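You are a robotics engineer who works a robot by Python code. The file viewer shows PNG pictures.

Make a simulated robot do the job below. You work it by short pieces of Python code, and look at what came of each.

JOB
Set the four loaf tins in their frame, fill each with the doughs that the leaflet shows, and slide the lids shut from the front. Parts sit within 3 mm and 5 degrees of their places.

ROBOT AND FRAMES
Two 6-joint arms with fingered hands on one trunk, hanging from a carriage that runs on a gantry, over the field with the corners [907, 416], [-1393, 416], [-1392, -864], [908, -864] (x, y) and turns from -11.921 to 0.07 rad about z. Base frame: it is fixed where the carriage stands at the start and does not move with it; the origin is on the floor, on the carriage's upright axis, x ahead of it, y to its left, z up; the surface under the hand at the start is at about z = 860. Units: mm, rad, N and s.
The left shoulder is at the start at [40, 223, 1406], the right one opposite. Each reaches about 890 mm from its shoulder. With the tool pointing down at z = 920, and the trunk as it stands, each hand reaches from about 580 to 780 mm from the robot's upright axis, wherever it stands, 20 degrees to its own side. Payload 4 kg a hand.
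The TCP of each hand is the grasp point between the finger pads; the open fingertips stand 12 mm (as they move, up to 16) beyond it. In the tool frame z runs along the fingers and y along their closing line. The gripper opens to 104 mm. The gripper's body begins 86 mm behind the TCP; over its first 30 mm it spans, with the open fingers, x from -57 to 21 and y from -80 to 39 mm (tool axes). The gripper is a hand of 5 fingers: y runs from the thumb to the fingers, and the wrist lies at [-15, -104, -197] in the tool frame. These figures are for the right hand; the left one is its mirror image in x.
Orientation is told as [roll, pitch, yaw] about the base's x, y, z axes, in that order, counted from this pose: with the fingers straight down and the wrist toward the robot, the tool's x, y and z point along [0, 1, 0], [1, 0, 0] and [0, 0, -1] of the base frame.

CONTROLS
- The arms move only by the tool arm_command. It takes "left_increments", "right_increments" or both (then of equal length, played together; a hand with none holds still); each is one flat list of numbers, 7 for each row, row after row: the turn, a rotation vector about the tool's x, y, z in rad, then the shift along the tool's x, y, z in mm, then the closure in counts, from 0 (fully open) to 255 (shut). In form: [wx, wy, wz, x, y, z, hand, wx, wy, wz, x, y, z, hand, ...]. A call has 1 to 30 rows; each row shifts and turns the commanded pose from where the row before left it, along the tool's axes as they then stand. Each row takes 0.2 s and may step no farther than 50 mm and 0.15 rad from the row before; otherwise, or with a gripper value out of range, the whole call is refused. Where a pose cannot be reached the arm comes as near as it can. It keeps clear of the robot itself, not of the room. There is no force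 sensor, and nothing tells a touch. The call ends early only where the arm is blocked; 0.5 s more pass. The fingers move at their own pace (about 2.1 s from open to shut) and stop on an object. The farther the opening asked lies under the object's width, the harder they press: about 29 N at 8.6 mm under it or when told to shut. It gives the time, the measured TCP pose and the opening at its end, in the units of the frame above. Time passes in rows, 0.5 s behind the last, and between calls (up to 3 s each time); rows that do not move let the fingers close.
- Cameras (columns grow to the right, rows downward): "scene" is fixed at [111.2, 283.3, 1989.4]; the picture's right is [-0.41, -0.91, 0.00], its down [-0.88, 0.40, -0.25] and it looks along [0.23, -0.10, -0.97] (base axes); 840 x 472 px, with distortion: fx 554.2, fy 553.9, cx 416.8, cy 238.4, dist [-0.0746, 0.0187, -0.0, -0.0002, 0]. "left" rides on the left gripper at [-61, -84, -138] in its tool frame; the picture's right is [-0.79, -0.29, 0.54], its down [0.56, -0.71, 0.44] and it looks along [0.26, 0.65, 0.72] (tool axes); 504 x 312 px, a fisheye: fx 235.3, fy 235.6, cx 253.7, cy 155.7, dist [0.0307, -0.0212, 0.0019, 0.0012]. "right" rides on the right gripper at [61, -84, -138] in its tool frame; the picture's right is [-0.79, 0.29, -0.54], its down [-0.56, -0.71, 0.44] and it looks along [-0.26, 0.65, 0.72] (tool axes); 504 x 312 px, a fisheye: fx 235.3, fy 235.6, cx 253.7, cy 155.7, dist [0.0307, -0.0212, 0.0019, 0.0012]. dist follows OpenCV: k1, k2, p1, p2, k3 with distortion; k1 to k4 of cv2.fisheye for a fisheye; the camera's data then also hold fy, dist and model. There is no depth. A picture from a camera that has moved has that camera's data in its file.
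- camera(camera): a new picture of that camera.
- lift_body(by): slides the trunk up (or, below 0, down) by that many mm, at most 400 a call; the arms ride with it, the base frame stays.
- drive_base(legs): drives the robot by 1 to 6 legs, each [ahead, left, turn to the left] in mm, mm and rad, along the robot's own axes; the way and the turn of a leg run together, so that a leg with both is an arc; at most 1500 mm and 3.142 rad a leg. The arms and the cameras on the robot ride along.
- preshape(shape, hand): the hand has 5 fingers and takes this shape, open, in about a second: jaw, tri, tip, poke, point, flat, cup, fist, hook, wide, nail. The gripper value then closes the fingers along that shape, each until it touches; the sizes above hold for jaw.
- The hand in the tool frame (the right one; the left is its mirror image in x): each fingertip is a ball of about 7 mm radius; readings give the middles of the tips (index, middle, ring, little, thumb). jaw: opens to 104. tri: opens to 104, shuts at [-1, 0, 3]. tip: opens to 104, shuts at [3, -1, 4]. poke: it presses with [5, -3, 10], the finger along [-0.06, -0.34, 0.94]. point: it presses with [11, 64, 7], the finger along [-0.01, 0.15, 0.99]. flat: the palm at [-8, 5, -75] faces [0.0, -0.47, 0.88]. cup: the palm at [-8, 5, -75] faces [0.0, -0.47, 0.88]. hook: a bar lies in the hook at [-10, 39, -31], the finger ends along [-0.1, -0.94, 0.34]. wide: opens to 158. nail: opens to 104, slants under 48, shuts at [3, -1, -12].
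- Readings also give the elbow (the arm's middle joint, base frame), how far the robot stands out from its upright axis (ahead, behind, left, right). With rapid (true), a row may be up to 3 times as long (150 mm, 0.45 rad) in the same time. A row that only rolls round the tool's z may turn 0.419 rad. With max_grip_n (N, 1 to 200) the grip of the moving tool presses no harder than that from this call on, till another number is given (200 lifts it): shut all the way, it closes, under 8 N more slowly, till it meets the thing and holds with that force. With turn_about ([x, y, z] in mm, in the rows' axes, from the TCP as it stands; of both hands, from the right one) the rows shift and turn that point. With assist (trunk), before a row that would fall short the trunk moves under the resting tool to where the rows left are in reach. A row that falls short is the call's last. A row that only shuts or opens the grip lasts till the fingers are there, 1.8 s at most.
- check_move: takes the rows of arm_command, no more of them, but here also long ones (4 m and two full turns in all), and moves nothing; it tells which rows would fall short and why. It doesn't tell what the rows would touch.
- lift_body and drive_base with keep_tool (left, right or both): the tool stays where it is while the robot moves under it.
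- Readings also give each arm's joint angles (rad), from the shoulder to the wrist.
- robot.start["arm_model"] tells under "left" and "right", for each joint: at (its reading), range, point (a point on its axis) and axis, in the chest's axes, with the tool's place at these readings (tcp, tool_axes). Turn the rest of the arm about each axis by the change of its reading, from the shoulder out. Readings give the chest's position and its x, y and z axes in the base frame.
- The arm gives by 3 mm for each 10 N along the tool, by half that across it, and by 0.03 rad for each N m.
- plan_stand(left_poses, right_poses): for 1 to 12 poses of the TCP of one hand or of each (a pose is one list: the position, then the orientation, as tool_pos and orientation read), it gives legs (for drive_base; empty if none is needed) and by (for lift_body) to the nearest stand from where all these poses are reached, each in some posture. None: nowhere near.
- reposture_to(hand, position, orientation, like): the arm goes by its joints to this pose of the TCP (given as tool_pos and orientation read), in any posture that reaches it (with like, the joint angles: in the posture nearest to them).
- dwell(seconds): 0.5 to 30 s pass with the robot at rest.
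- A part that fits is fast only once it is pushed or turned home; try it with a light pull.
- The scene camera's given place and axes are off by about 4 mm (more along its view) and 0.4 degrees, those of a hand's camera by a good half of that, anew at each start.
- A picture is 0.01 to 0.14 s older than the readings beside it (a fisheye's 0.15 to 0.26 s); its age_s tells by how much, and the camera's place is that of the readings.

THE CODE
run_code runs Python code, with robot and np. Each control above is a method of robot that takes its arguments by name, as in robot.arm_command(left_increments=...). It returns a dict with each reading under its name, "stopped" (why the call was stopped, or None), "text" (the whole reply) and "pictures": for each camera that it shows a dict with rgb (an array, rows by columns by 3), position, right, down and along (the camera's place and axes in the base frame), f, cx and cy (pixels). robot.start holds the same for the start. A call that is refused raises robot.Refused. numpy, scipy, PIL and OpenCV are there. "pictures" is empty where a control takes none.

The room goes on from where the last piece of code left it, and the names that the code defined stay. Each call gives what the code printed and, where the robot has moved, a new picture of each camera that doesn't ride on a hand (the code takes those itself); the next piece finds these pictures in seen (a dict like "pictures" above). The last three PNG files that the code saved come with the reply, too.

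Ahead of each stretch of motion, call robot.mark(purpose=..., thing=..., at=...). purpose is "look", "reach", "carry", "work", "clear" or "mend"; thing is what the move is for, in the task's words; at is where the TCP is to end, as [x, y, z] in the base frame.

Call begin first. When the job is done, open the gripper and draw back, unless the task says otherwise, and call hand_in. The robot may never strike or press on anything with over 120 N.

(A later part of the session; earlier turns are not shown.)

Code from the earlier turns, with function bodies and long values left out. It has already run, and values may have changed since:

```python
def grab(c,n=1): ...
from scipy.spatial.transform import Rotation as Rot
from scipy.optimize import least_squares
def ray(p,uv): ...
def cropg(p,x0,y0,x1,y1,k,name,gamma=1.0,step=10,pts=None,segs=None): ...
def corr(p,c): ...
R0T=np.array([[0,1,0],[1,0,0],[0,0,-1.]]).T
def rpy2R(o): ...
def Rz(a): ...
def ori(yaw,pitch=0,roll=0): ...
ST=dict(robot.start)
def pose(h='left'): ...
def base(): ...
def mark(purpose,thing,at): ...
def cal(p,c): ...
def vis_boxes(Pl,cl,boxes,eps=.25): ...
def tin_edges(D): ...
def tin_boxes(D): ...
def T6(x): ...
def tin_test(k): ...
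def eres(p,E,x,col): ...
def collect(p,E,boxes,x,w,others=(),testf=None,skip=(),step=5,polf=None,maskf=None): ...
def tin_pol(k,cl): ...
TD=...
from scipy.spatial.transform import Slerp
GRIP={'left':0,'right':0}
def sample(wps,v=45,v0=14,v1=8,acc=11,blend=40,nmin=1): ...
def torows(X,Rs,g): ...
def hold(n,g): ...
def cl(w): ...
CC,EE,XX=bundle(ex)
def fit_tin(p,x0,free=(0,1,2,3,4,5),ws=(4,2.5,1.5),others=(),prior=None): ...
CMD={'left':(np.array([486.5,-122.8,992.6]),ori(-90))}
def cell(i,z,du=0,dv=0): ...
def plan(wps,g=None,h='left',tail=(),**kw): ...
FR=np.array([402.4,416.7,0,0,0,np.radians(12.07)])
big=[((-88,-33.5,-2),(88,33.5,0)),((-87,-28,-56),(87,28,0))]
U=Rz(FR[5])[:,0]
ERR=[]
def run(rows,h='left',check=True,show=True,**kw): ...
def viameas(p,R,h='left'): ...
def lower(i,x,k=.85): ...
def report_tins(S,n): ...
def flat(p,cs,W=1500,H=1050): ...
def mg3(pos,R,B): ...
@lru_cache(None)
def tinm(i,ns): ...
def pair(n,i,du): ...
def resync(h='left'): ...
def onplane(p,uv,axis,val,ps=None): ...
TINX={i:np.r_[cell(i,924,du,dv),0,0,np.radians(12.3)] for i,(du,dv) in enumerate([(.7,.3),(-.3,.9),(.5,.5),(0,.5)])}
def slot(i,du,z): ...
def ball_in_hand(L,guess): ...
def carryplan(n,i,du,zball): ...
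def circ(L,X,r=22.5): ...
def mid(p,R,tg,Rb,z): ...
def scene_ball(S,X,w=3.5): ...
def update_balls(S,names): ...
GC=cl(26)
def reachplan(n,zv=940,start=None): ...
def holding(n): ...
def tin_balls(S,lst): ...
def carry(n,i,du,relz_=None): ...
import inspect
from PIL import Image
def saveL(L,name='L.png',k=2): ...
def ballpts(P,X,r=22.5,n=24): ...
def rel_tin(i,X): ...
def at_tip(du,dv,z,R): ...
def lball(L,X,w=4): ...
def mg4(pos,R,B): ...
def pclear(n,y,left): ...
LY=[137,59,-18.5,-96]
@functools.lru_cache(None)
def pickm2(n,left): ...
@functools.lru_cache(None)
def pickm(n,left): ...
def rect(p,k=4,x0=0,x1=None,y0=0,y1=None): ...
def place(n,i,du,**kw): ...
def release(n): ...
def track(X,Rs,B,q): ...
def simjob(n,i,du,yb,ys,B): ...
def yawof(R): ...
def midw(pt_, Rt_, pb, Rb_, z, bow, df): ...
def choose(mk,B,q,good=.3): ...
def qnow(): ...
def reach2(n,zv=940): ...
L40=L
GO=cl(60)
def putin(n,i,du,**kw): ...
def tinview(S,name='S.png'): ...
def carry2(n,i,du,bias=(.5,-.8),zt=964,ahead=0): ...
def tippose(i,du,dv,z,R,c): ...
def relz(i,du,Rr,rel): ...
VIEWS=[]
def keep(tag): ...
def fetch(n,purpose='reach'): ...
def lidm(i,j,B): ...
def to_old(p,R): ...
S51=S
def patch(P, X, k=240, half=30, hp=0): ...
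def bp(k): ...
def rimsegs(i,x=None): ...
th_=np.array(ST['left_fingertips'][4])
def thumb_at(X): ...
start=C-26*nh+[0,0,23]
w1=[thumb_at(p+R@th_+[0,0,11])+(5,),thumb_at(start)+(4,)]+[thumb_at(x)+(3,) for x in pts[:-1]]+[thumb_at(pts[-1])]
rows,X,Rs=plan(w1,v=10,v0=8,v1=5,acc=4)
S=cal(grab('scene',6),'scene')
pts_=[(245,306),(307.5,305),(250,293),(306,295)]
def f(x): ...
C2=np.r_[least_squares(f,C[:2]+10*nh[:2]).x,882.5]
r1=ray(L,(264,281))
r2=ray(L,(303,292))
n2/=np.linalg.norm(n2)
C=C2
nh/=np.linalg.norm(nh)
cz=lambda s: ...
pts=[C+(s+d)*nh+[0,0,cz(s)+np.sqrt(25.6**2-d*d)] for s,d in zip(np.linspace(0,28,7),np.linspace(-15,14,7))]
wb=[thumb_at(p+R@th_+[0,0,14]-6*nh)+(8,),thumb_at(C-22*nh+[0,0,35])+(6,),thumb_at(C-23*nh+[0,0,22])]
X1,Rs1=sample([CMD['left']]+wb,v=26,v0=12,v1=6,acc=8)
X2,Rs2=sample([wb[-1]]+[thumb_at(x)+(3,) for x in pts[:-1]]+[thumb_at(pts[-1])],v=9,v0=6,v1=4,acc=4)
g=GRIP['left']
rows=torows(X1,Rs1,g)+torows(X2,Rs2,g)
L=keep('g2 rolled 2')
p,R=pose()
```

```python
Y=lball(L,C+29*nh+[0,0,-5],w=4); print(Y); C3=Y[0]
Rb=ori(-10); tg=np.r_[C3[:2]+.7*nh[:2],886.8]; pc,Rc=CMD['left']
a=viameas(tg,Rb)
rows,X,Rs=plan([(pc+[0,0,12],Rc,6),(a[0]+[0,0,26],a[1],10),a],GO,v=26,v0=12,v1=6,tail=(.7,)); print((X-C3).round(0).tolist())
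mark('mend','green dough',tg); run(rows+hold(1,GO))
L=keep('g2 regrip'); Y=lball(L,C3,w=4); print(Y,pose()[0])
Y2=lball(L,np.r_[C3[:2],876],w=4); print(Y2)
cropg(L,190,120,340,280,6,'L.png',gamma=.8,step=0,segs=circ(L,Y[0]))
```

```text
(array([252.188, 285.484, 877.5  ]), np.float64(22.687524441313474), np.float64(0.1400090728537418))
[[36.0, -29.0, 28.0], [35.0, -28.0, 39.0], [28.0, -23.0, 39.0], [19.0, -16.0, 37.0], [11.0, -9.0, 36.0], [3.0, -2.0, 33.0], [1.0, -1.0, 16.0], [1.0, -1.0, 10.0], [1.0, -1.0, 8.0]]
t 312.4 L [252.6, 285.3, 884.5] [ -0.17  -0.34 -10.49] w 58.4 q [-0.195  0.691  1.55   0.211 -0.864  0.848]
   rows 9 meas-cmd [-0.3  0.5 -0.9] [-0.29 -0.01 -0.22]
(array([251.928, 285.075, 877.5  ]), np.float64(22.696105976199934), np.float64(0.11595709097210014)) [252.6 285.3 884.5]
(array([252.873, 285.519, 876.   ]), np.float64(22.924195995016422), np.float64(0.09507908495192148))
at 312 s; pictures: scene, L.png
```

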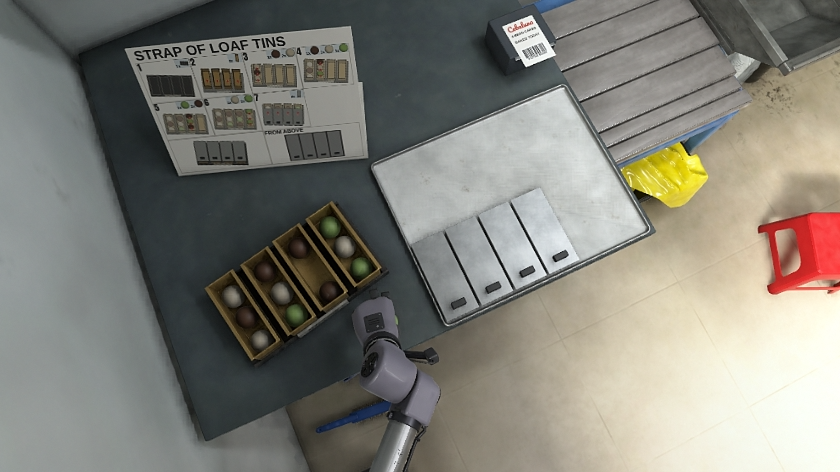

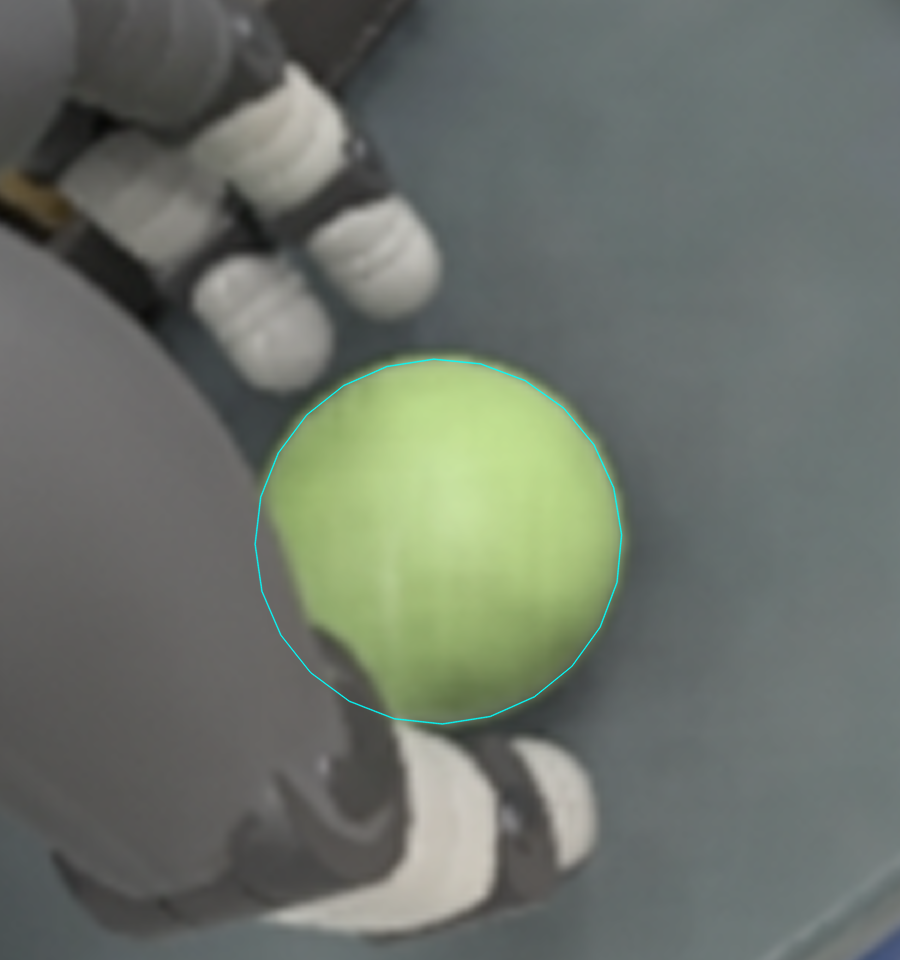

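```python
run([[0,0,0,0,0,-4.2,GO+6]]+hold(1,GC),check=False,max_grip_n=8); p,R=pose(); print(p)
rel=np.array([.7,-.7,p[2]-877.8]); Rr=ori(12); tg=slot(2,-.3,0)-Rr@rel*[1,1,0]; tg[2]=902.3; pc,Rc=CMD['left']
tc=tg+.6*U
rows,X,Rs=plan([(np.r_[pc[:2]+[6,3],966],Rc,25),(np.r_[tc[:2],966],Rr,14),(tc,Rr)],GC,v=46,v0=10,v1=6,tail=(.7,)); print(X.round(0).tolist())
mark('mend','green dough',tg); run(rows+hold(1,GC))
L=keep('g2 back held'); p,R=pose(); print(rel_tin(2,p+R@rel),p[2],ST['left_gripper_width'])
cropg(L,170,100,400,312,4,'L.png',gamma=.7,step=0,segs=rimsegs(2))
```

```text
t 314.1 L [253.0, 285.3, 888.2] [ -0.17  -0.34 -10.49] w 32.7 q [-0.201  0.702  1.566  0.216 -0.874  0.857]
   rows 2 meas-cmd [ 0.1  0.5 -1.4] [-0.29 -0.01 -0.22]
[253.  285.3 888.2]
[[253.0, 285.0, 890.0], [254.0, 285.0, 899.0], [255.0, 286.0, 917.0], [257.0, 287.0, 945.0], [280.0, 300.0, 966.0], [317.0, 322.0, 966.0], [353.0, 343.0, 966.0], [389.0, 365.0, 966.0], [413.0, 379.0, 952.0], [413.0, 379.0, 926.0], [413.0, 379.0, 910.0], [413.0, 379.0, 905.0], [413.0, 379.0, 902.0]]
t 316.8 L [412.7, 379.4, 902.2] [-0.06  0.17 11.57] w 29.1 q [ 0.429  0.716  0.684  0.262 -0.752  0.688]
   rows 13 meas-cmd [ 0.1  0.7 -0.1] [-0.09  0.16 -0.43]
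[0.6 0.7] 902.2 29.1
at 317 s; pictures: scene, L.png
```

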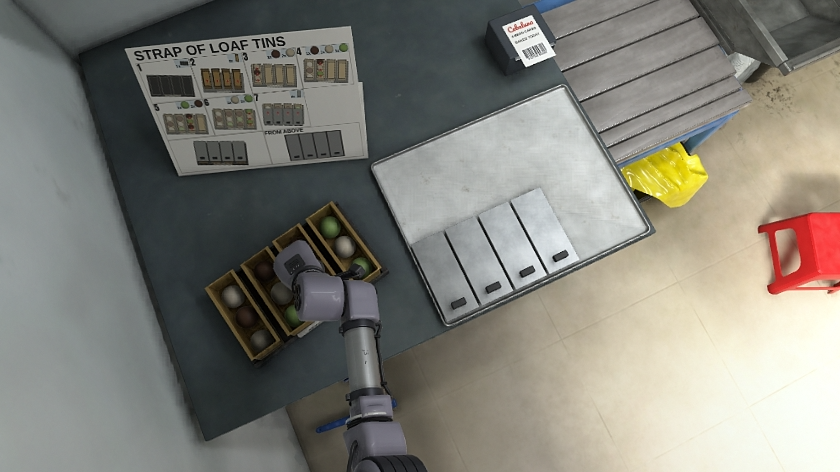

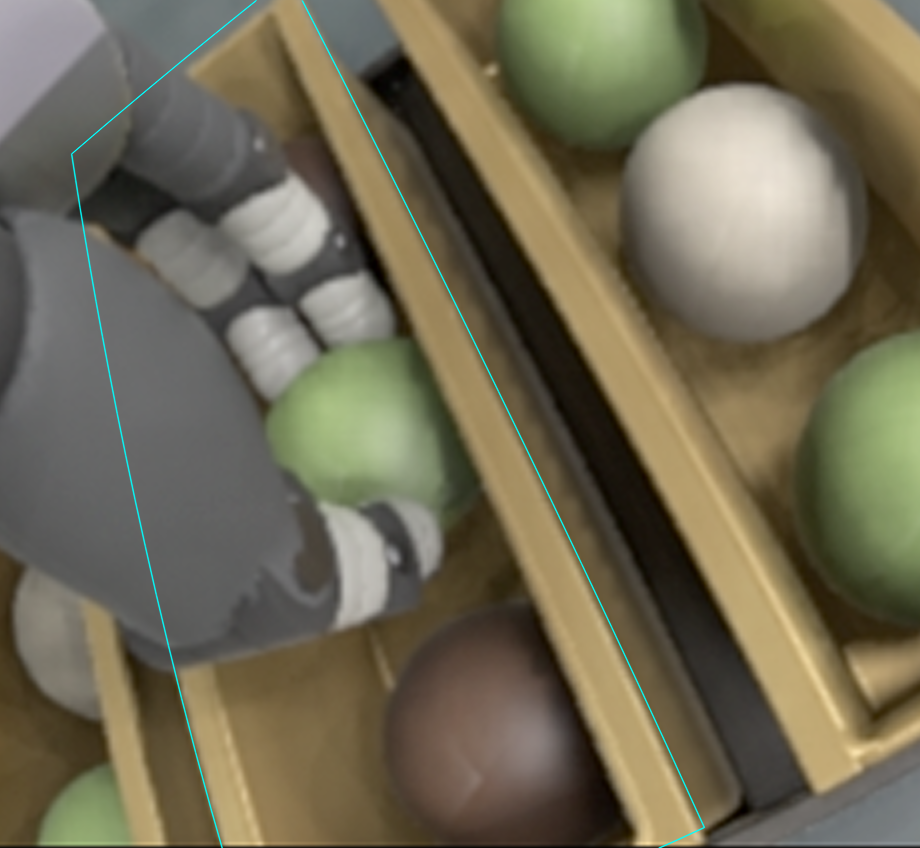

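```python
mark('clear','green dough',pose()[0]); run(hold(1,cl(44))+hold(1,cl(44)),check=False)
L=keep('g2 back released'); print(ST['left_fingertips'])
cropg(L,170,100,400,312,4,'L.png',gamma=.7,step=0,segs=circ(L,slot(2,0,887.5)))
VW=dict(VIEWS)
cropg(VW['g2 on table held'],240,0,460,110,5,'L2.png',gamma=.9,step=10)
cropg(VW['g2 rolled 2'],240,0,490,200,4,'L0.png',gamma=.9,step=10)
```

```text
t 318.5 L [413.1, 379.5, 902.1] [-0.06  0.17 12.26] w 45.1 q [ 0.433  0.712  0.679  0.251 -0.752  0.7  ]
   rows 2 meas-cmd [ 0.5  0.8 -0.2] [-0.09  0.16  0.26]
[[-8.4, 29.4, 4.2], [10.0, 30.1, 4.3], [25.8, -5.9, -54.2], [42.3, -9.9, -62.6], [0.0, -30.2, 2.4]]
at 319 s; pictures: scene, L.png, L2.png, L0.png
```

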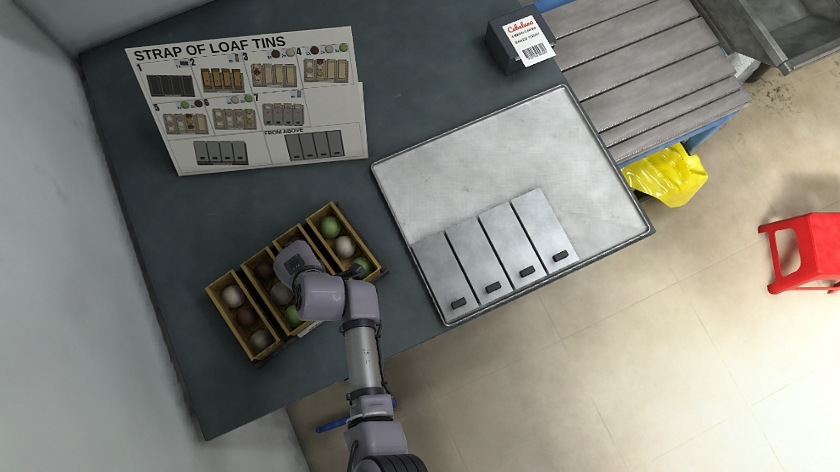

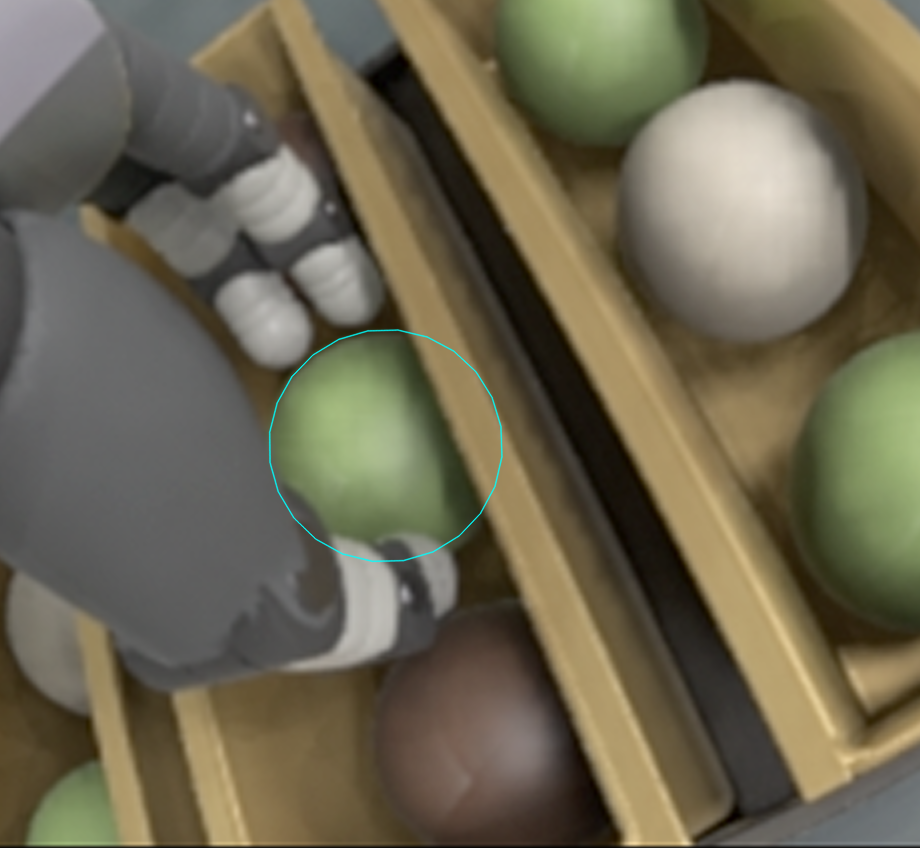

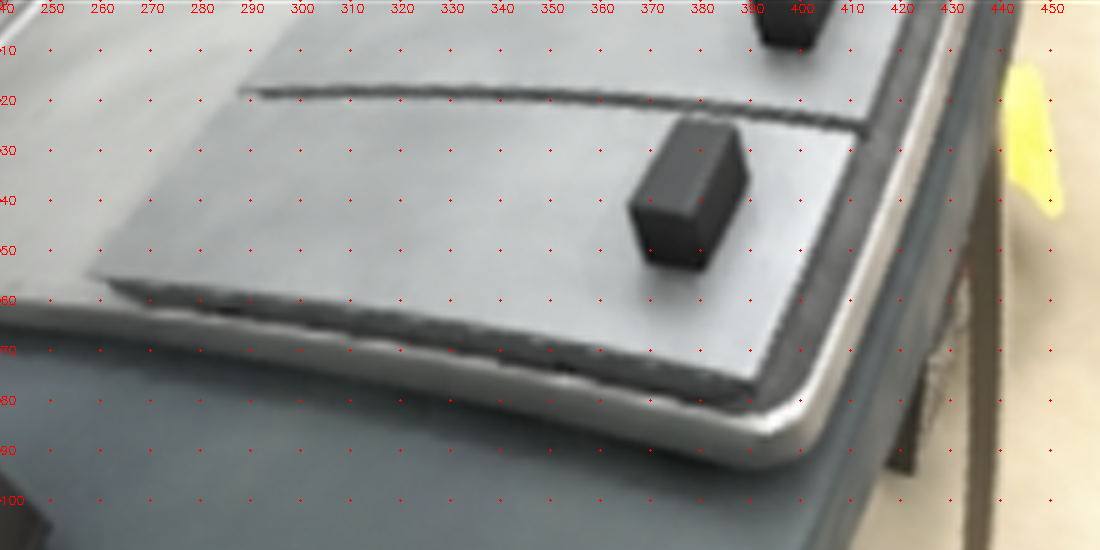

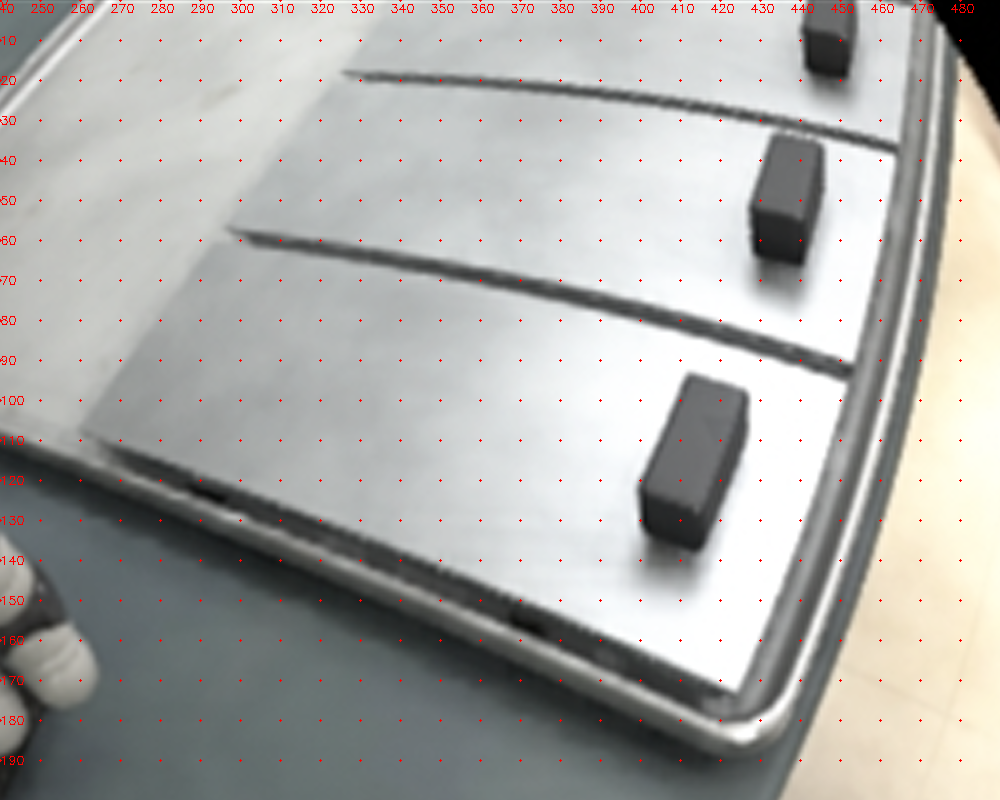

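```python
LD=dict(L=177.,W=72.,kx=-65.3,kw=12.5,kl=29.,kh=16.,sk=12.)
def lid_edges(D):
    l,w=D['L']/2,D['W']/2; a,b=D['kx']-D['kw']/2,D['kx']+D['kw']/2; k=D['kl']/2; h=D['kh']; E={}
    for s,nm in((1,'L'),(-1,'R')):
        E['p'+nm]=((-l,s*w,0),(l,s*w,0)); E['kt'+nm]=((a,s*k,h),(b,s*k,h)); E['kb'+nm]=((a,s*k,0),(b,s*k,0))
        E['kvB'+nm]=((b,s*k,0),(b,s*k,h)); E['kvF'+nm]=((a,s*k,0),(a,s*k,h))
    E['pB']=((l,-w,0),(l,w,0)); E['pF']=((-l,-w,0),(-l,w,0))
    for x,nm in((b,'B'),(a,'F')): E['kt'+nm]=((x,-k,h),(x,k,h)); E['kb'+nm]=((x,-k,0),(x,k,0))
    return {k_:np.array(v,float) for k_,v in E.items()}
def lid_boxes(D):
    l,w=D['L']/2,D['W']/2
    return [((-l,-w,-1.5),(l,w,0)),((D['kx']-D['kw']/2,-D['kl']/2,0),(D['kx']+D['kw']/2,D['kl']/2,D['kh']))]
def lidsegs(x,D=None,keys=None):
    t,R=T6(x); E=lid_edges(D or LD); return [(t+R@A,t+R@B) for k,(A,B) in E.items() if keys is None or k.startswith(keys)]
LIDX=[np.array([290.7,y,878,0,0,0.]) for y in (136.5,59,-18.5,-96)]
segs=sum([lidsegs(x,keys=('p','kt')) for x in LIDX],[])
cropg(VW['g2 rolled'],240,0,490,200,4,'L0.png',gamma=1,step=0,segs=segs)
cropg(L40,290,0,470,135,6,'L2.png',gamma=1,step=0,segs=segs)
cropg(S51,400,180,600,330,5,'S.png',gamma=1.3,step=0,segs=segs)
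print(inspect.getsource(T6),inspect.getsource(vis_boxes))
```

```text
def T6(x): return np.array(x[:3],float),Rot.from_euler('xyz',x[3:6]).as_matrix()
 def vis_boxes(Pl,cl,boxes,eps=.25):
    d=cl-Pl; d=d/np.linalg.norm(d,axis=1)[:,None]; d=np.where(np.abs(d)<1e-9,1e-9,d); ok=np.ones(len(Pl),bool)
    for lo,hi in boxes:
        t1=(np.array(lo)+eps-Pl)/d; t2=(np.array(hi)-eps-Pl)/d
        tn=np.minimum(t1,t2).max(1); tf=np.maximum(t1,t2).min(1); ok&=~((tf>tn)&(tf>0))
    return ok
at 319 s; pictures: L0.png, L2.png, S.png
```

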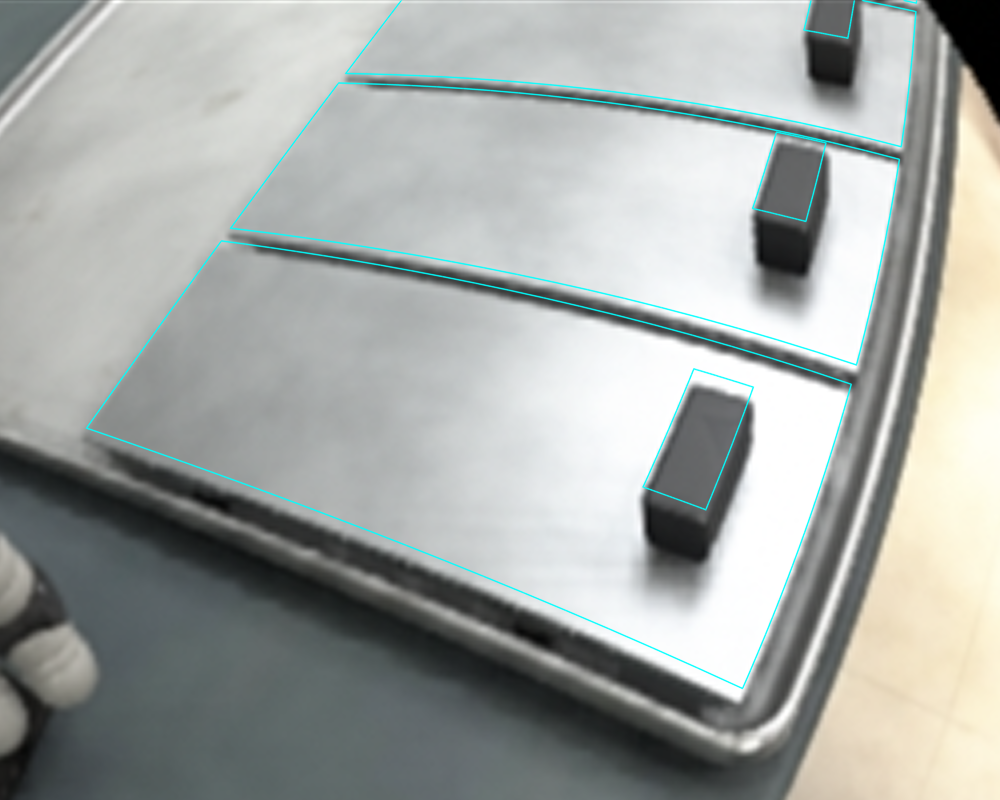

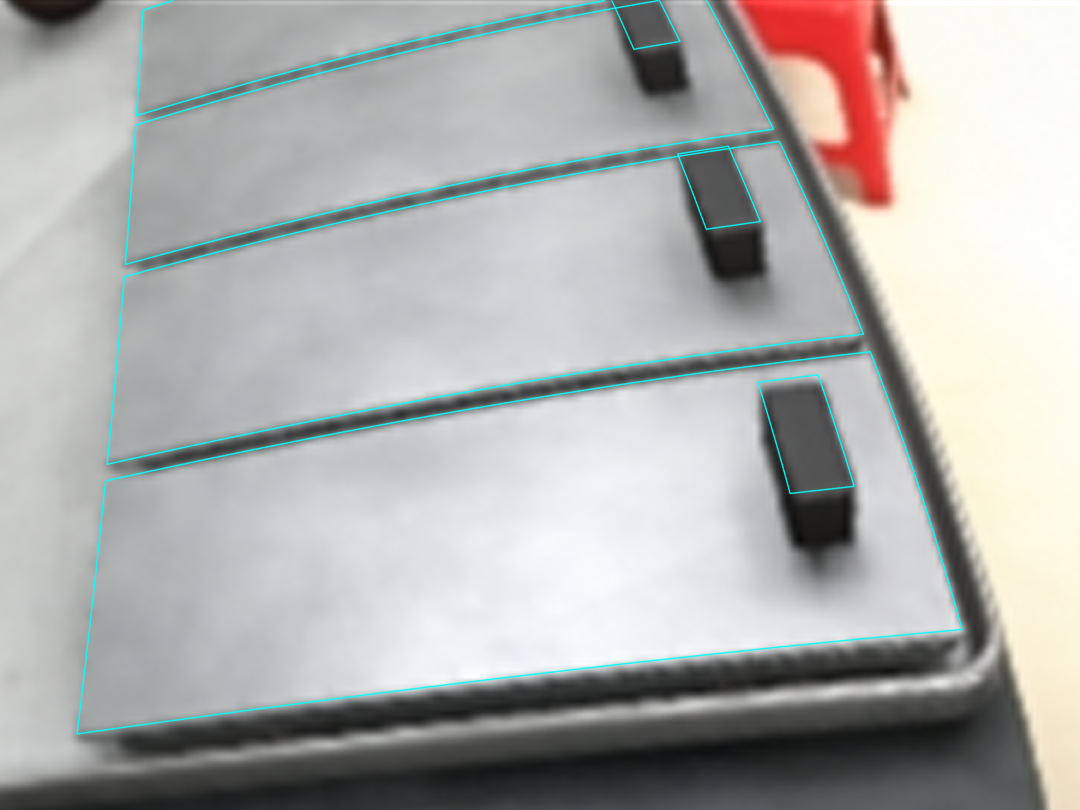

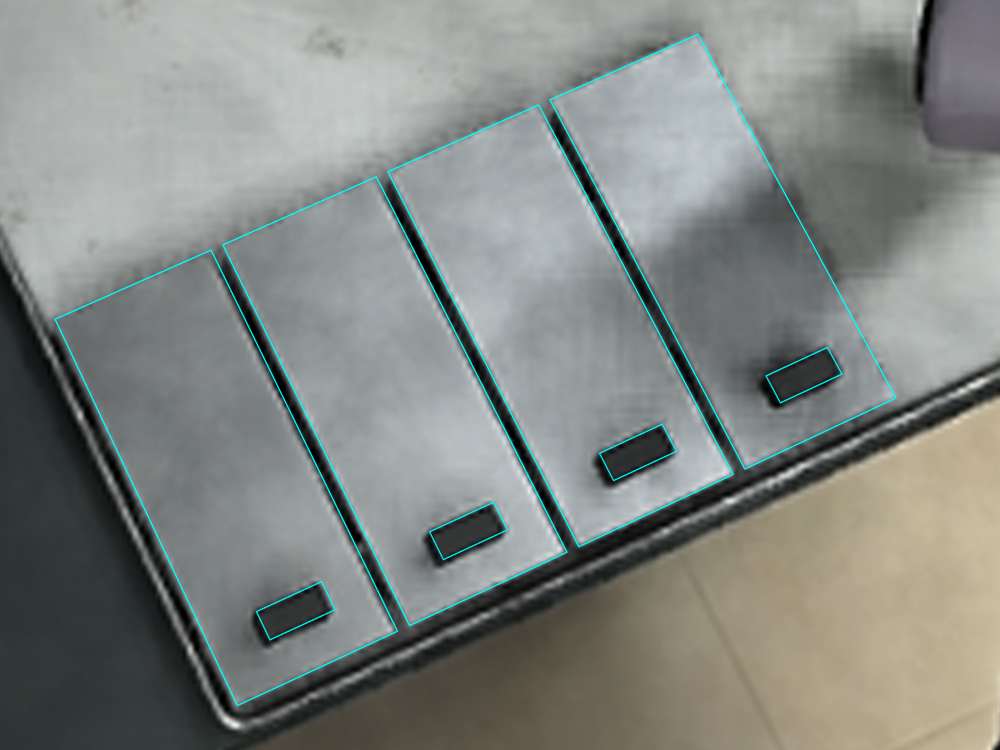

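```python
def find_err(P):
    # the move after which this picture was taken
    best=None
    for s,c,rows_,h in ERR[::-1][:60]:
        p=np.array(s['left_tool_pos']); R=Rot.from_euler('xyz',s['left_orientation']).as_matrix()@R0T
        d=np.linalg.norm(p+R@[-61,-84,-138]-P['position'])
        if best is None or d<best[0]: best=(d,p,R,c,s['clock'])
    return best
print(CC['left'])
def recam(P,pm,Rm,pc,Rc):
    Q=dict(P); Q['position']=pc+Rc@Rm.T@(P['position']-pm)
    for k in('right','down','along'): Q[k]=Rc@Rm.T@np.array(P[k])
    return Q
for tag in ['g3 released','over g2','g2 gripped','g2 back held','g2 back released']:
    P=VW[tag]; d,pm,Rm,c,ck=find_err(P); Pc=recam(P,pm,Rm,*c); o=[]
    for Q in (P,Pc):
        xt,info=fit_tin(Q,TINX[3].copy(),free=(0,1,2),ws=(3,2,1.5),others=[T6(TINX[2])+(big,)]); o.append((xt-TINX[3])[:3].round(1))
    print(tag,round(d,1),ck,'read',o[0],'cmd',o[1],'read-cmd',(pm-c[0]).round(1),len(info))
```

```text
[ 0.003  0.001 -0.    -0.033 -1.774  2.644]
g3 released 5.4 277.3 read [1.3 2.3 0.1] cmd [ 10.6   7.2 -19.1] read-cmd [-2.3 -0.9 -0.9] 6
over g2 4.5 296.2 read [2.1 0.8 0.5] cmd [ 8.4  2.7 -6.5] read-cmd [-0.3 -0.2  0.2] 7
g2 gripped 2.4 299.0 read [-0.1  1.3  0.6] cmd [-0.9  2.   0.7] read-cmd [ 0.9 -0.5  0. ] 8
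g2 back held 1.6 318.5 read [-1.6  1.  -2.2] cmd [-1.8  0.1 -2.2] read-cmd [ 0.5  0.8 -0.2] 8
g2 back released 1.8 318.5 read [-1.1  0.6  0.4] cmd [-2.  -0.5  0.8] read-cmd [ 0.5  0.8 -0.2] 7
at 319 s; pictures: none, as the robot has not moved
```

```python
def uncal(P,c):
    R2=np.array([P['right'],P['down'],P['along']]); R=Rot.from_rotvec(-c[:3]).as_matrix()@R2; return P['position']-R.T@c[3:6],R
byclock={e[0]['clock']:e for e in ERR}
pairs=[('w4 released',267.6),('g3 released',278.9),('g4 held',292.4),('g4 held b',293.0),('g4 released',294.6),('over g2',296.2),('g2 gripped',299.0),('g2 back held',316.8),('g2 back released',318.5),('g2 rolled',306.8),('g2 rolled 2',310.3),('g2 regrip',312.4),('g2 on table',303.7)]
for tag,ck in pairs:
    P=VW[tag]; s,c,_,_=byclock[ck]; pm=np.array(s['left_tool_pos']); Rm=rpy2R(s['left_orientation']); pos,Rr_=uncal(P,CC['left'])
    print(tag,'cam in tool(read)',(Rm.T@(pos-pm)).round(1),'along',(Rm.T@Rr_[2]).round(4),'read-cmd',(pm-c[0]).round(1),np.degrees(Rot.from_matrix(Rm@c[1].T).as_rotvec()).round(2))
```

```text
w4 released cam in tool(read) [ -60.2  -85.  -137.8] along [0.258 0.647 0.717] read-cmd [ 0.1 -0.1 -0.4] [ 0.   -0.   -0.08]
g3 released cam in tool(read) [ -58.9  -82.1 -137.7] along [0.257 0.647 0.718] read-cmd [-2.1 -1.  -0.6] [ 0.03 -0.11 -0.13]
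g4 held cam in tool(read) [ -60.3  -83.9 -137.8] along [0.254 0.648 0.718] read-cmd [ 0.3  0.4 -1.2] [ 0.3  -0.21  0.02]
g4 held b cam in tool(read) [ -61.2  -84.6 -137.3] along [0.255 0.645 0.72 ] read-cmd [-0.4 -0.1  0.3] [ 0.33 -0.32  0.02]
g4 released cam in tool(read) [ -61.2  -84.7 -137.3] along [0.255 0.645 0.72 ] read-cmd [-0.2  0.1  0.5] [ 0.33 -0.32  0.02]
over g2 cam in tool(read) [ -60.9  -82.5 -138.3] along [0.255 0.646 0.719] read-cmd [-0.3 -0.2  0.2] [ 0.23 -0.24 -0.02]
g2 gripped cam in tool(read) [ -59.2  -85.3 -138.6] along [0.255 0.648 0.718] read-cmd [ 0.9 -0.5  0. ] [-0.07  0.04 -0.11]
g2 back held cam in tool(read) [ -61.8  -86.3 -137.5] along [0.259 0.646 0.718] read-cmd [ 0.1  0.7 -0.1] [-0.09  0.16 -0.43]
g2 back released cam in tool(read) [ -62.4  -86.7 -138.6] along [0.258 0.647 0.718] read-cmd [ 0.5  0.8 -0.2] [-0.09  0.16  0.26]
g2 rolled cam in tool(read) [ -60.6  -85.2 -139.2] along [0.256 0.648 0.718] read-cmd [-1.   0.2 -1.2] [0.03 0.31 0.27]
g2 rolled 2 cam in tool(read) [ -61.1  -83.9 -136.8] along [0.258 0.648 0.716] read-cmd [-0.4  0.   1.4] [0.03 0.31 0.27]
g2 regrip cam in tool(read) [ -61.6  -83.6 -137.9] along [0.259 0.647 0.717] read-cmd [-0.3  0.5 -0.9] [-0.29 -0.01 -0.22]
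g2 on table cam in tool(read) [ -62.1  -84.6 -138.2] along [0.257 0.649 0.716] read-cmd [-0.4  0.8 -0.8] [0.03 0.31 0.27]
at 319 s; pictures: none, as the robot has not moved
```

```python
offs=[];rots=[]
for tag,ck in pairs:
    P=VW[tag]; s,c,_,_=byclock[ck]; pos,Rr_=uncal(P,CC['left']); Rm=rpy2R(s['left_orientation']); rots.append(Rr_@Rm)
Uu,_,Vt=np.linalg.svd(np.mean(rots,0)); RCAM=Uu@Vt; PCAM=np.array([-61.,-84,-138])
def camat(P,p,R):
    Q=dict(P); Q['position']=p+R@PCAM; Q['right'],Q['down'],Q['along']=RCAM@R.T; return corr(Q,CC['left'])
T3=np.r_[cell(3,924.,.2,1.05),0,0,np.radians(12.2)]
for tag,ck in pairs[:9]:
    P=VW[tag]; s,c,_,_=byclock[ck]; pm=np.array(s['left_tool_pos']); Rm=rpy2R(s['left_orientation']); o=[]
    x0,_=fit_tin(P,T3,free=(0,1),ws=(4,2.5,1.5),others=[T6(TINX[2])+(big,)])
    col=collect(P,tin_edges(TD),tin_boxes(TD),x0,1.5,[T6(TINX[2])+(big,)],tin_test,polf=tin_pol,step=3,skip=('bot','ver','flo'))
    for Q in (P,camat(P,pm,Rm),camat(P,*c)):
        r=least_squares(lambda v:eres(Q,tin_edges(TD),T3+np.r_[v,0,0,0,0],col),[0,0],loss='cauchy',f_scale=.4); o.append((r.x@Rz(FR[5])[:2,:2]).round(1))
    print(tag.ljust(18),'pic',o[0],'read',o[1],'cmd',o[2],[c_[0] for c_ in col])
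```

```text
w4 released        pic [0.6 1.3] read [1.6 0.3] cmd [2.1 0.5] ['rimoL', 'rimiL', 'rimuR', 'rimoB', 'rimiB']
g3 released        pic [1.6 1.6] read [ 0.1 -0.4] cmd [2.8 0.3] ['rimoL', 'rimiL', 'rimuR', 'rimoB', 'rimiB']
g4 held            pic [0.4 0.6] read [0.2 0.5] cmd [0.3 0.3] ['rimuR', 'rimoB', 'rimoF']
g4 held b          pic [-0.2 -1.2] read [ 1.1 -0.4] cmd [ 1.3 -0.5] ['rimuR', 'rimoB', 'rimiB', 'rimoF']
g4 released        pic [-0.3  0.1] read [1.3 0.7] cmd [0.9 0.5] ['rimoL', 'rimiL', 'rimuR', 'rimoB', 'rimiB', 'rimoF']
over g2            pic [2.1 2.4] read [0.9 2.5] cmd [1.1 2.5] ['rimoL', 'rimiL', 'rimoR', 'rimiR', 'rimoB', 'rimiB', 'rimoF', 'rimiF']
g2 gripped         pic [-0.1  0.8] read [ 1.  -0.6] cmd [0.4 0.1] ['rimoL', 'rimiL', 'rimoR', 'rimiR', 'rimoB', 'rimiB', 'rimoF', 'rimiF']
g2 back held       pic [-1.5  0.7] read [0.8 1.2] cmd [1.  0.3] ['rimoL', 'rimiL', 'rimoR', 'rimiR', 'rimoF']
g2 back released   pic [-1.2  0.2] read [1.6 1.5] cmd [0.6 0.7] ['rimoL', 'rimiL', 'rimoR', 'rimiR', 'rimoB', 'rimiB', 'rimoF']
at 319 s; pictures: none, as the robot has not moved
```

```python
def best(h='left',w=.65):
    pm,Rm=pose(h); pc,Rc=CMD[h]; return w*pc+(1-w)*pm, Slerp([0,1],Rot.from_matrix([Rm,Rc]))(w).as_matrix()
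def keep(tag,n=4):
    P=grab('left',n); L=camat(P,*best()); VIEWS.append((tag,L)); VW[tag]=L; return L
Bn=np.array([base()])
for j in range(4): print('lid',j,[round(float(mg4(np.array([225.4,LY[j],z]),ori(0,-5),Bn)[0]),2) for z in (889,956)])
for i in range(4): print('tin',i,[round(float(mg4(slot(i,du,z),ori(12,-5),Bn)[0]),2) for du,z in ((-246,956),(-235,937),(-150,937),(-65,937))])
# lid poses from the scene picture
def fit_lid(P,x0,free=(0,1,5),ws=(2,1.5,1),keys=None,maskf=None,others=(),D=None):
    x=np.array(x0,float); free=list(free); E={k:v for k,v in lid_edges(D or LD).items() if keys is None or k in keys}; Bx=lid_boxes(D or LD)
    for w in ws:
        col=collect(P,E,Bx,x,w,others,None,step=3,maskf=maskf)
        def f(v):
            y=x.copy(); y[free]=v; return eres(P,E,y,col)
        s=least_squares(f,x[free],loss='cauchy',f_scale=max(.25,w/5),x_scale=np.array([1,1,1,.01,.01,.01])[free]); x[free]=s.x
    return x,{c[0]:(len(c[1]),round(float(np.median(eres(P,E,x,[c]))),2)) for c in col}
for j in range(4):
    x,info=fit_lid(S51,LIDX[j],ws=(1.2,1)); print(x[:2].round(1),np.degrees(x[5]).round(2),info)
```

```text
lid 0 [0.9, 0.97]
lid 1 [0.61, 0.63]
lid 2 [0.4, 0.38]
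lid 3 [0.25, 0.21]
tin 0 [-0.44, -0.37, -0.33, 0.23]
tin 1 [-0.29, -0.23, 0.17, 0.56]
tin 2 [0.49, 0.61, 0.71, 0.8]
tin 3 [0.83, 0.89, 0.96, 0.88]
[290.8 138.1] 0.16 {'pL': (59, 0.19), 'kbL': (4, 0.09), 'kvBL': (5, -0.22), 'pR': (59, -0.21), 'ktR': (4, -0.06), 'kvFR': (5, -0.02), 'pB': (24, -0.44), 'pF': (24, 0.01), 'ktB': (9, -0.19), 'kbF': (9, 0.41)}
[290.4  59.8] 0.1 {'pL': (59, 0.11), 'kbL': (4, -0.01), 'kvBL': (5, 0.09), 'kvFL': (4, -0.71), 'pR': (59, -0.1), 'ktR': (4, 0.04), 'kvFR': (5, -0.0), 'pB': (21, 0.2), 'pF': (24, -0.1), 'ktB': (9, -0.4), 'ktF': (8, 0.9), 'kbF': (9, 0.1)}
[290.5 -18.3] 0.14 {'pL': (59, 0.1), 'ktL': (3, -0.01), 'kbL': (4, -0.11), 'kvBL': (5, -0.02), 'kvFL': (4, -0.82), 'pR': (59, -0.1), 'ktR': (4, 0.09), 'kvFR': (5, 0.08), 'pB': (24, 0.06), 'pF': (24, -0.09), 'ktB': (9, -0.39), 'ktF': (8, 0.81), 'kbF': (9, 0.11)}
[290.8 -96.1] 0.25 {'pL': (59, -0.0), 'ktL': (4, 0.1), 'kbL': (4, -0.25), 'kvBL': (5, 0.08), 'kvFL': (5, -0.62), 'pR': (57, 0.1), 'ktR': (4, -0.2), 'kvFR': (5, -0.02), 'pB': (24, 0.02), 'pF': (24, -0.13), 'ktB': (9, -0.48), 'ktF': (4, 0.92), 'kbF': (9, 0.22)}
at 319 s; pictures: none, as the robot has not moved
```

```python
for j,y in enumerate((138.0,59.9,-18.2,-96.2)): LIDX[j]=np.array([290.6,y,878,0,0,np.radians(.15)])
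PIT=-5; GK=cl(26)
def knobpose(j,z=889.5):
    t,R=T6(LIDX[j]); return np.r_[(t+R@[LD['kx']-.3,-.8,0])[:2],z],ori(np.degrees(LIDX[j][5]),PIT)
tg,Rk=knobpose(3); pc,Rc=CMD['left']
rows,X,Rs=plan([(np.r_[pc[:2],960],Rc,16),(np.array([300,120,955.]),ori(5,-3),60),(tg+[0,0,36],Rk,22),(tg,Rk)],lambda i,n,X: cl(44) if (i<3) else GK,v=46,v0=10,v1=5,tail=(.7,))
o,Q=track(X,Rs,base(),qnow()); print(o.min(0).round(2),len(rows)); print(X.round(0).tolist())
mark('reach','lid',tg); run(rows+hold(1,GK))
L=keep('lid3 reach'); S=cal(grab('scene',10),'scene'); S52=S; report_tins(S,4); tinview(S); print(ST['left_fingertips'])
cropg(L,170,90,400,312,4,'L.png',gamma=1,step=0,segs=lidsegs(LIDX[3],keys=('p','kt')))
```

```text
[9.   0.23 0.25 0.61 0.6 ] 18
[[413.0, 379.0, 902.0], [413.0, 379.0, 912.0], [413.0, 379.0, 933.0], [409.0, 370.0, 959.0], [393.0, 333.0, 959.0], [375.0, 292.0, 958.0], [357.0, 251.0, 958.0], [339.0, 210.0, 957.0], [322.0, 170.0, 956.0], [305.0, 129.0, 954.0], [289.0, 87.0, 950.0], [274.0, 45.0, 945.0], [260.0, 4.0, 939.0], [245.0, -38.0, 934.0], [233.0, -74.0, 929.0], [226.0, -95.0, 915.0], [225.0, -97.0, 897.0], [225.0, -97.0, 892.0], [225.0, -97.0, 890.0]]
t 322.4 L [226.7, -97.7, 891.4] [-0.06 -4.98  0.17] w 24.2 q [ 0.693 -0.091  0.562 -0.81  -0.899  1.271]
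   rows 19 meas-cmd [ 1.7 -0.5  1.9] [-0.06  0.02  0.02]
0 1.7 1.1 12.15
1 -1.0 -1.0 12.15
2 1.6 1.0 12.1
3 0.6 1.0 12.23
[[-6.4, 20.1, 4.2], [9.5, 20.2, 4.3], [25.8, -5.9, -54.2], [42.3, -9.9, -62.6], [0.7, -21.3, 2.8]]
at 322 s; pictures: scene, S.png, L.png
```

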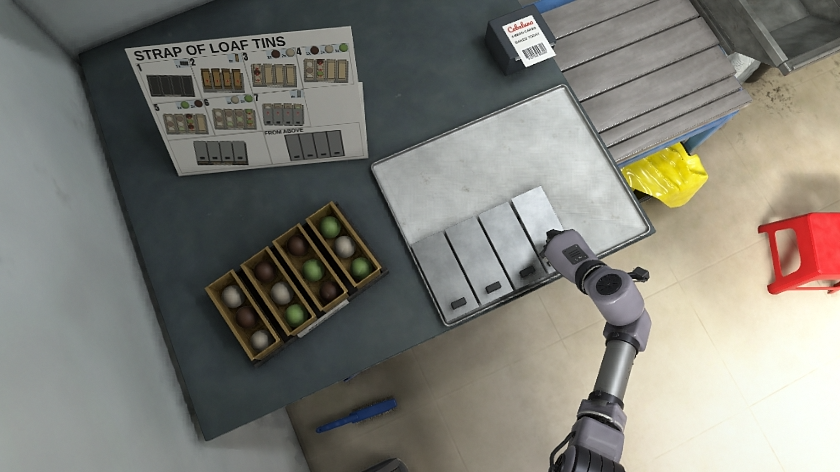

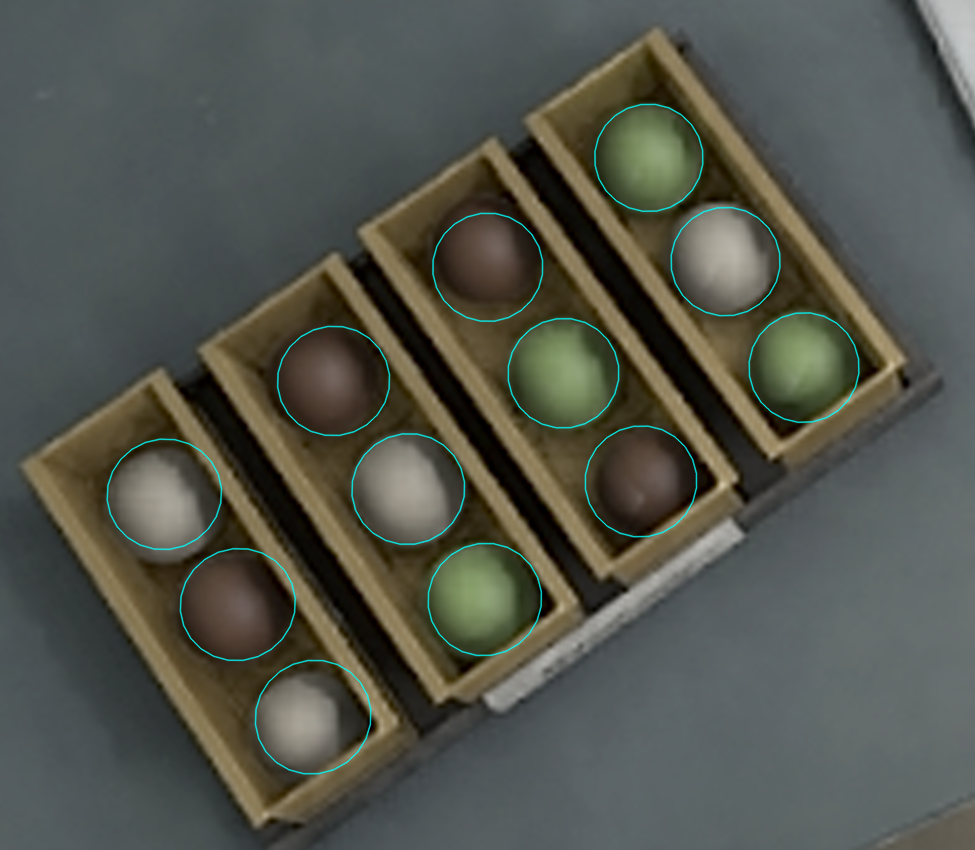

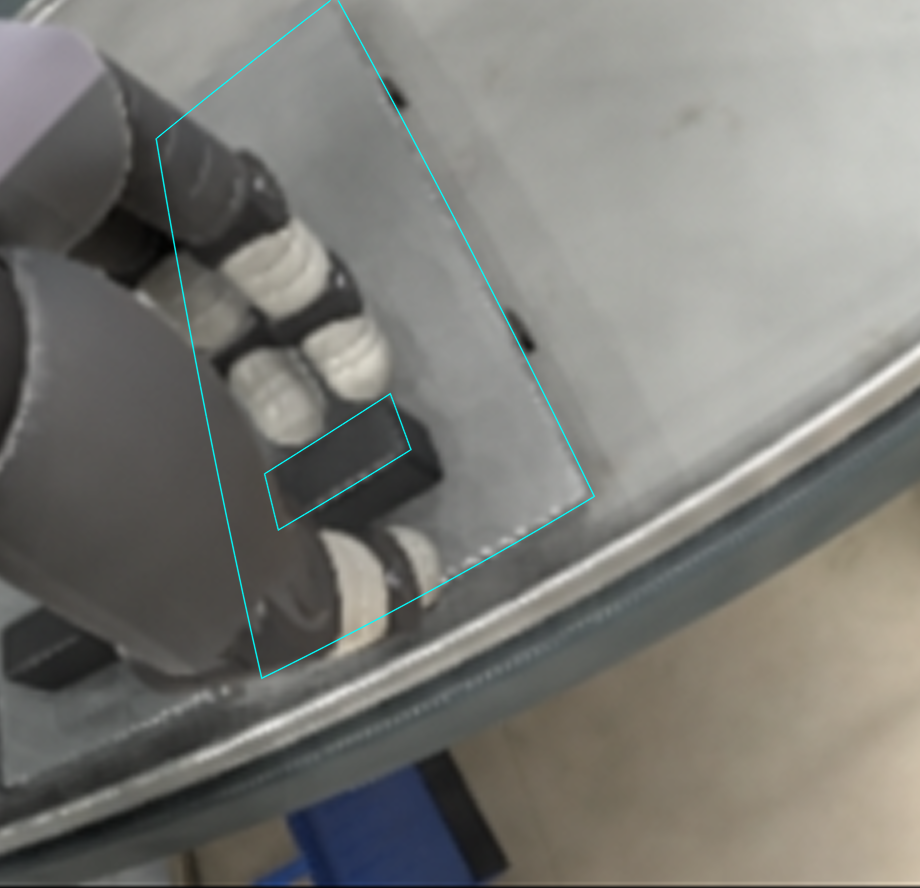

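```python
for j in (2,3):
    x,info=fit_lid(S,LIDX[j],ws=(2.5,1.5,1),keys=('pL','pR','pB')); print(x[:2].round(1),np.degrees(x[5]).round(2),info)
cropg(S,490,175,600,280,7,'S.png',gamma=1.3,step=0,segs=lidsegs(LIDX[3],keys=('p',))+lidsegs(LIDX[2],keys=('p',)))
tin_balls(S,[(2,59),(2,0),(3,-56)]); tin_balls(S51,[(2,55)])
Image.fromarray(np.vstack([np.hstack([patch(P,slot(2,du,887),hp=1) for P in (S51,S)]) for du in (56,0)])).resize((900,900),Image.BICUBIC).save('S2.png')
cropg(L,230,70,340,240,6,'L.png',gamma=1.2,step=10)
```

```text
[290.3 -18.2] 0.1 {'pL': (59, 0.12), 'pR': (59, -0.18), 'pB': (24, 0.01)}
[293.1 -97. ] -1.36 {'pL': (59, 0.08), 'pR': (47, -0.12), 'pB': (24, 0.04)}
tin 2 59 at [62.1 -4.7] r 23.3 0.2
tin 2 0 at [-0.1  7.7] r 22.2 0.33
tin 3 -56 at [-55.3   5.6] r 21.0 0.27
tin 2 55 at [52.2 -2.5] r 24.4 0.34
at 322 s; pictures: S.png, S2.png, L.png
```

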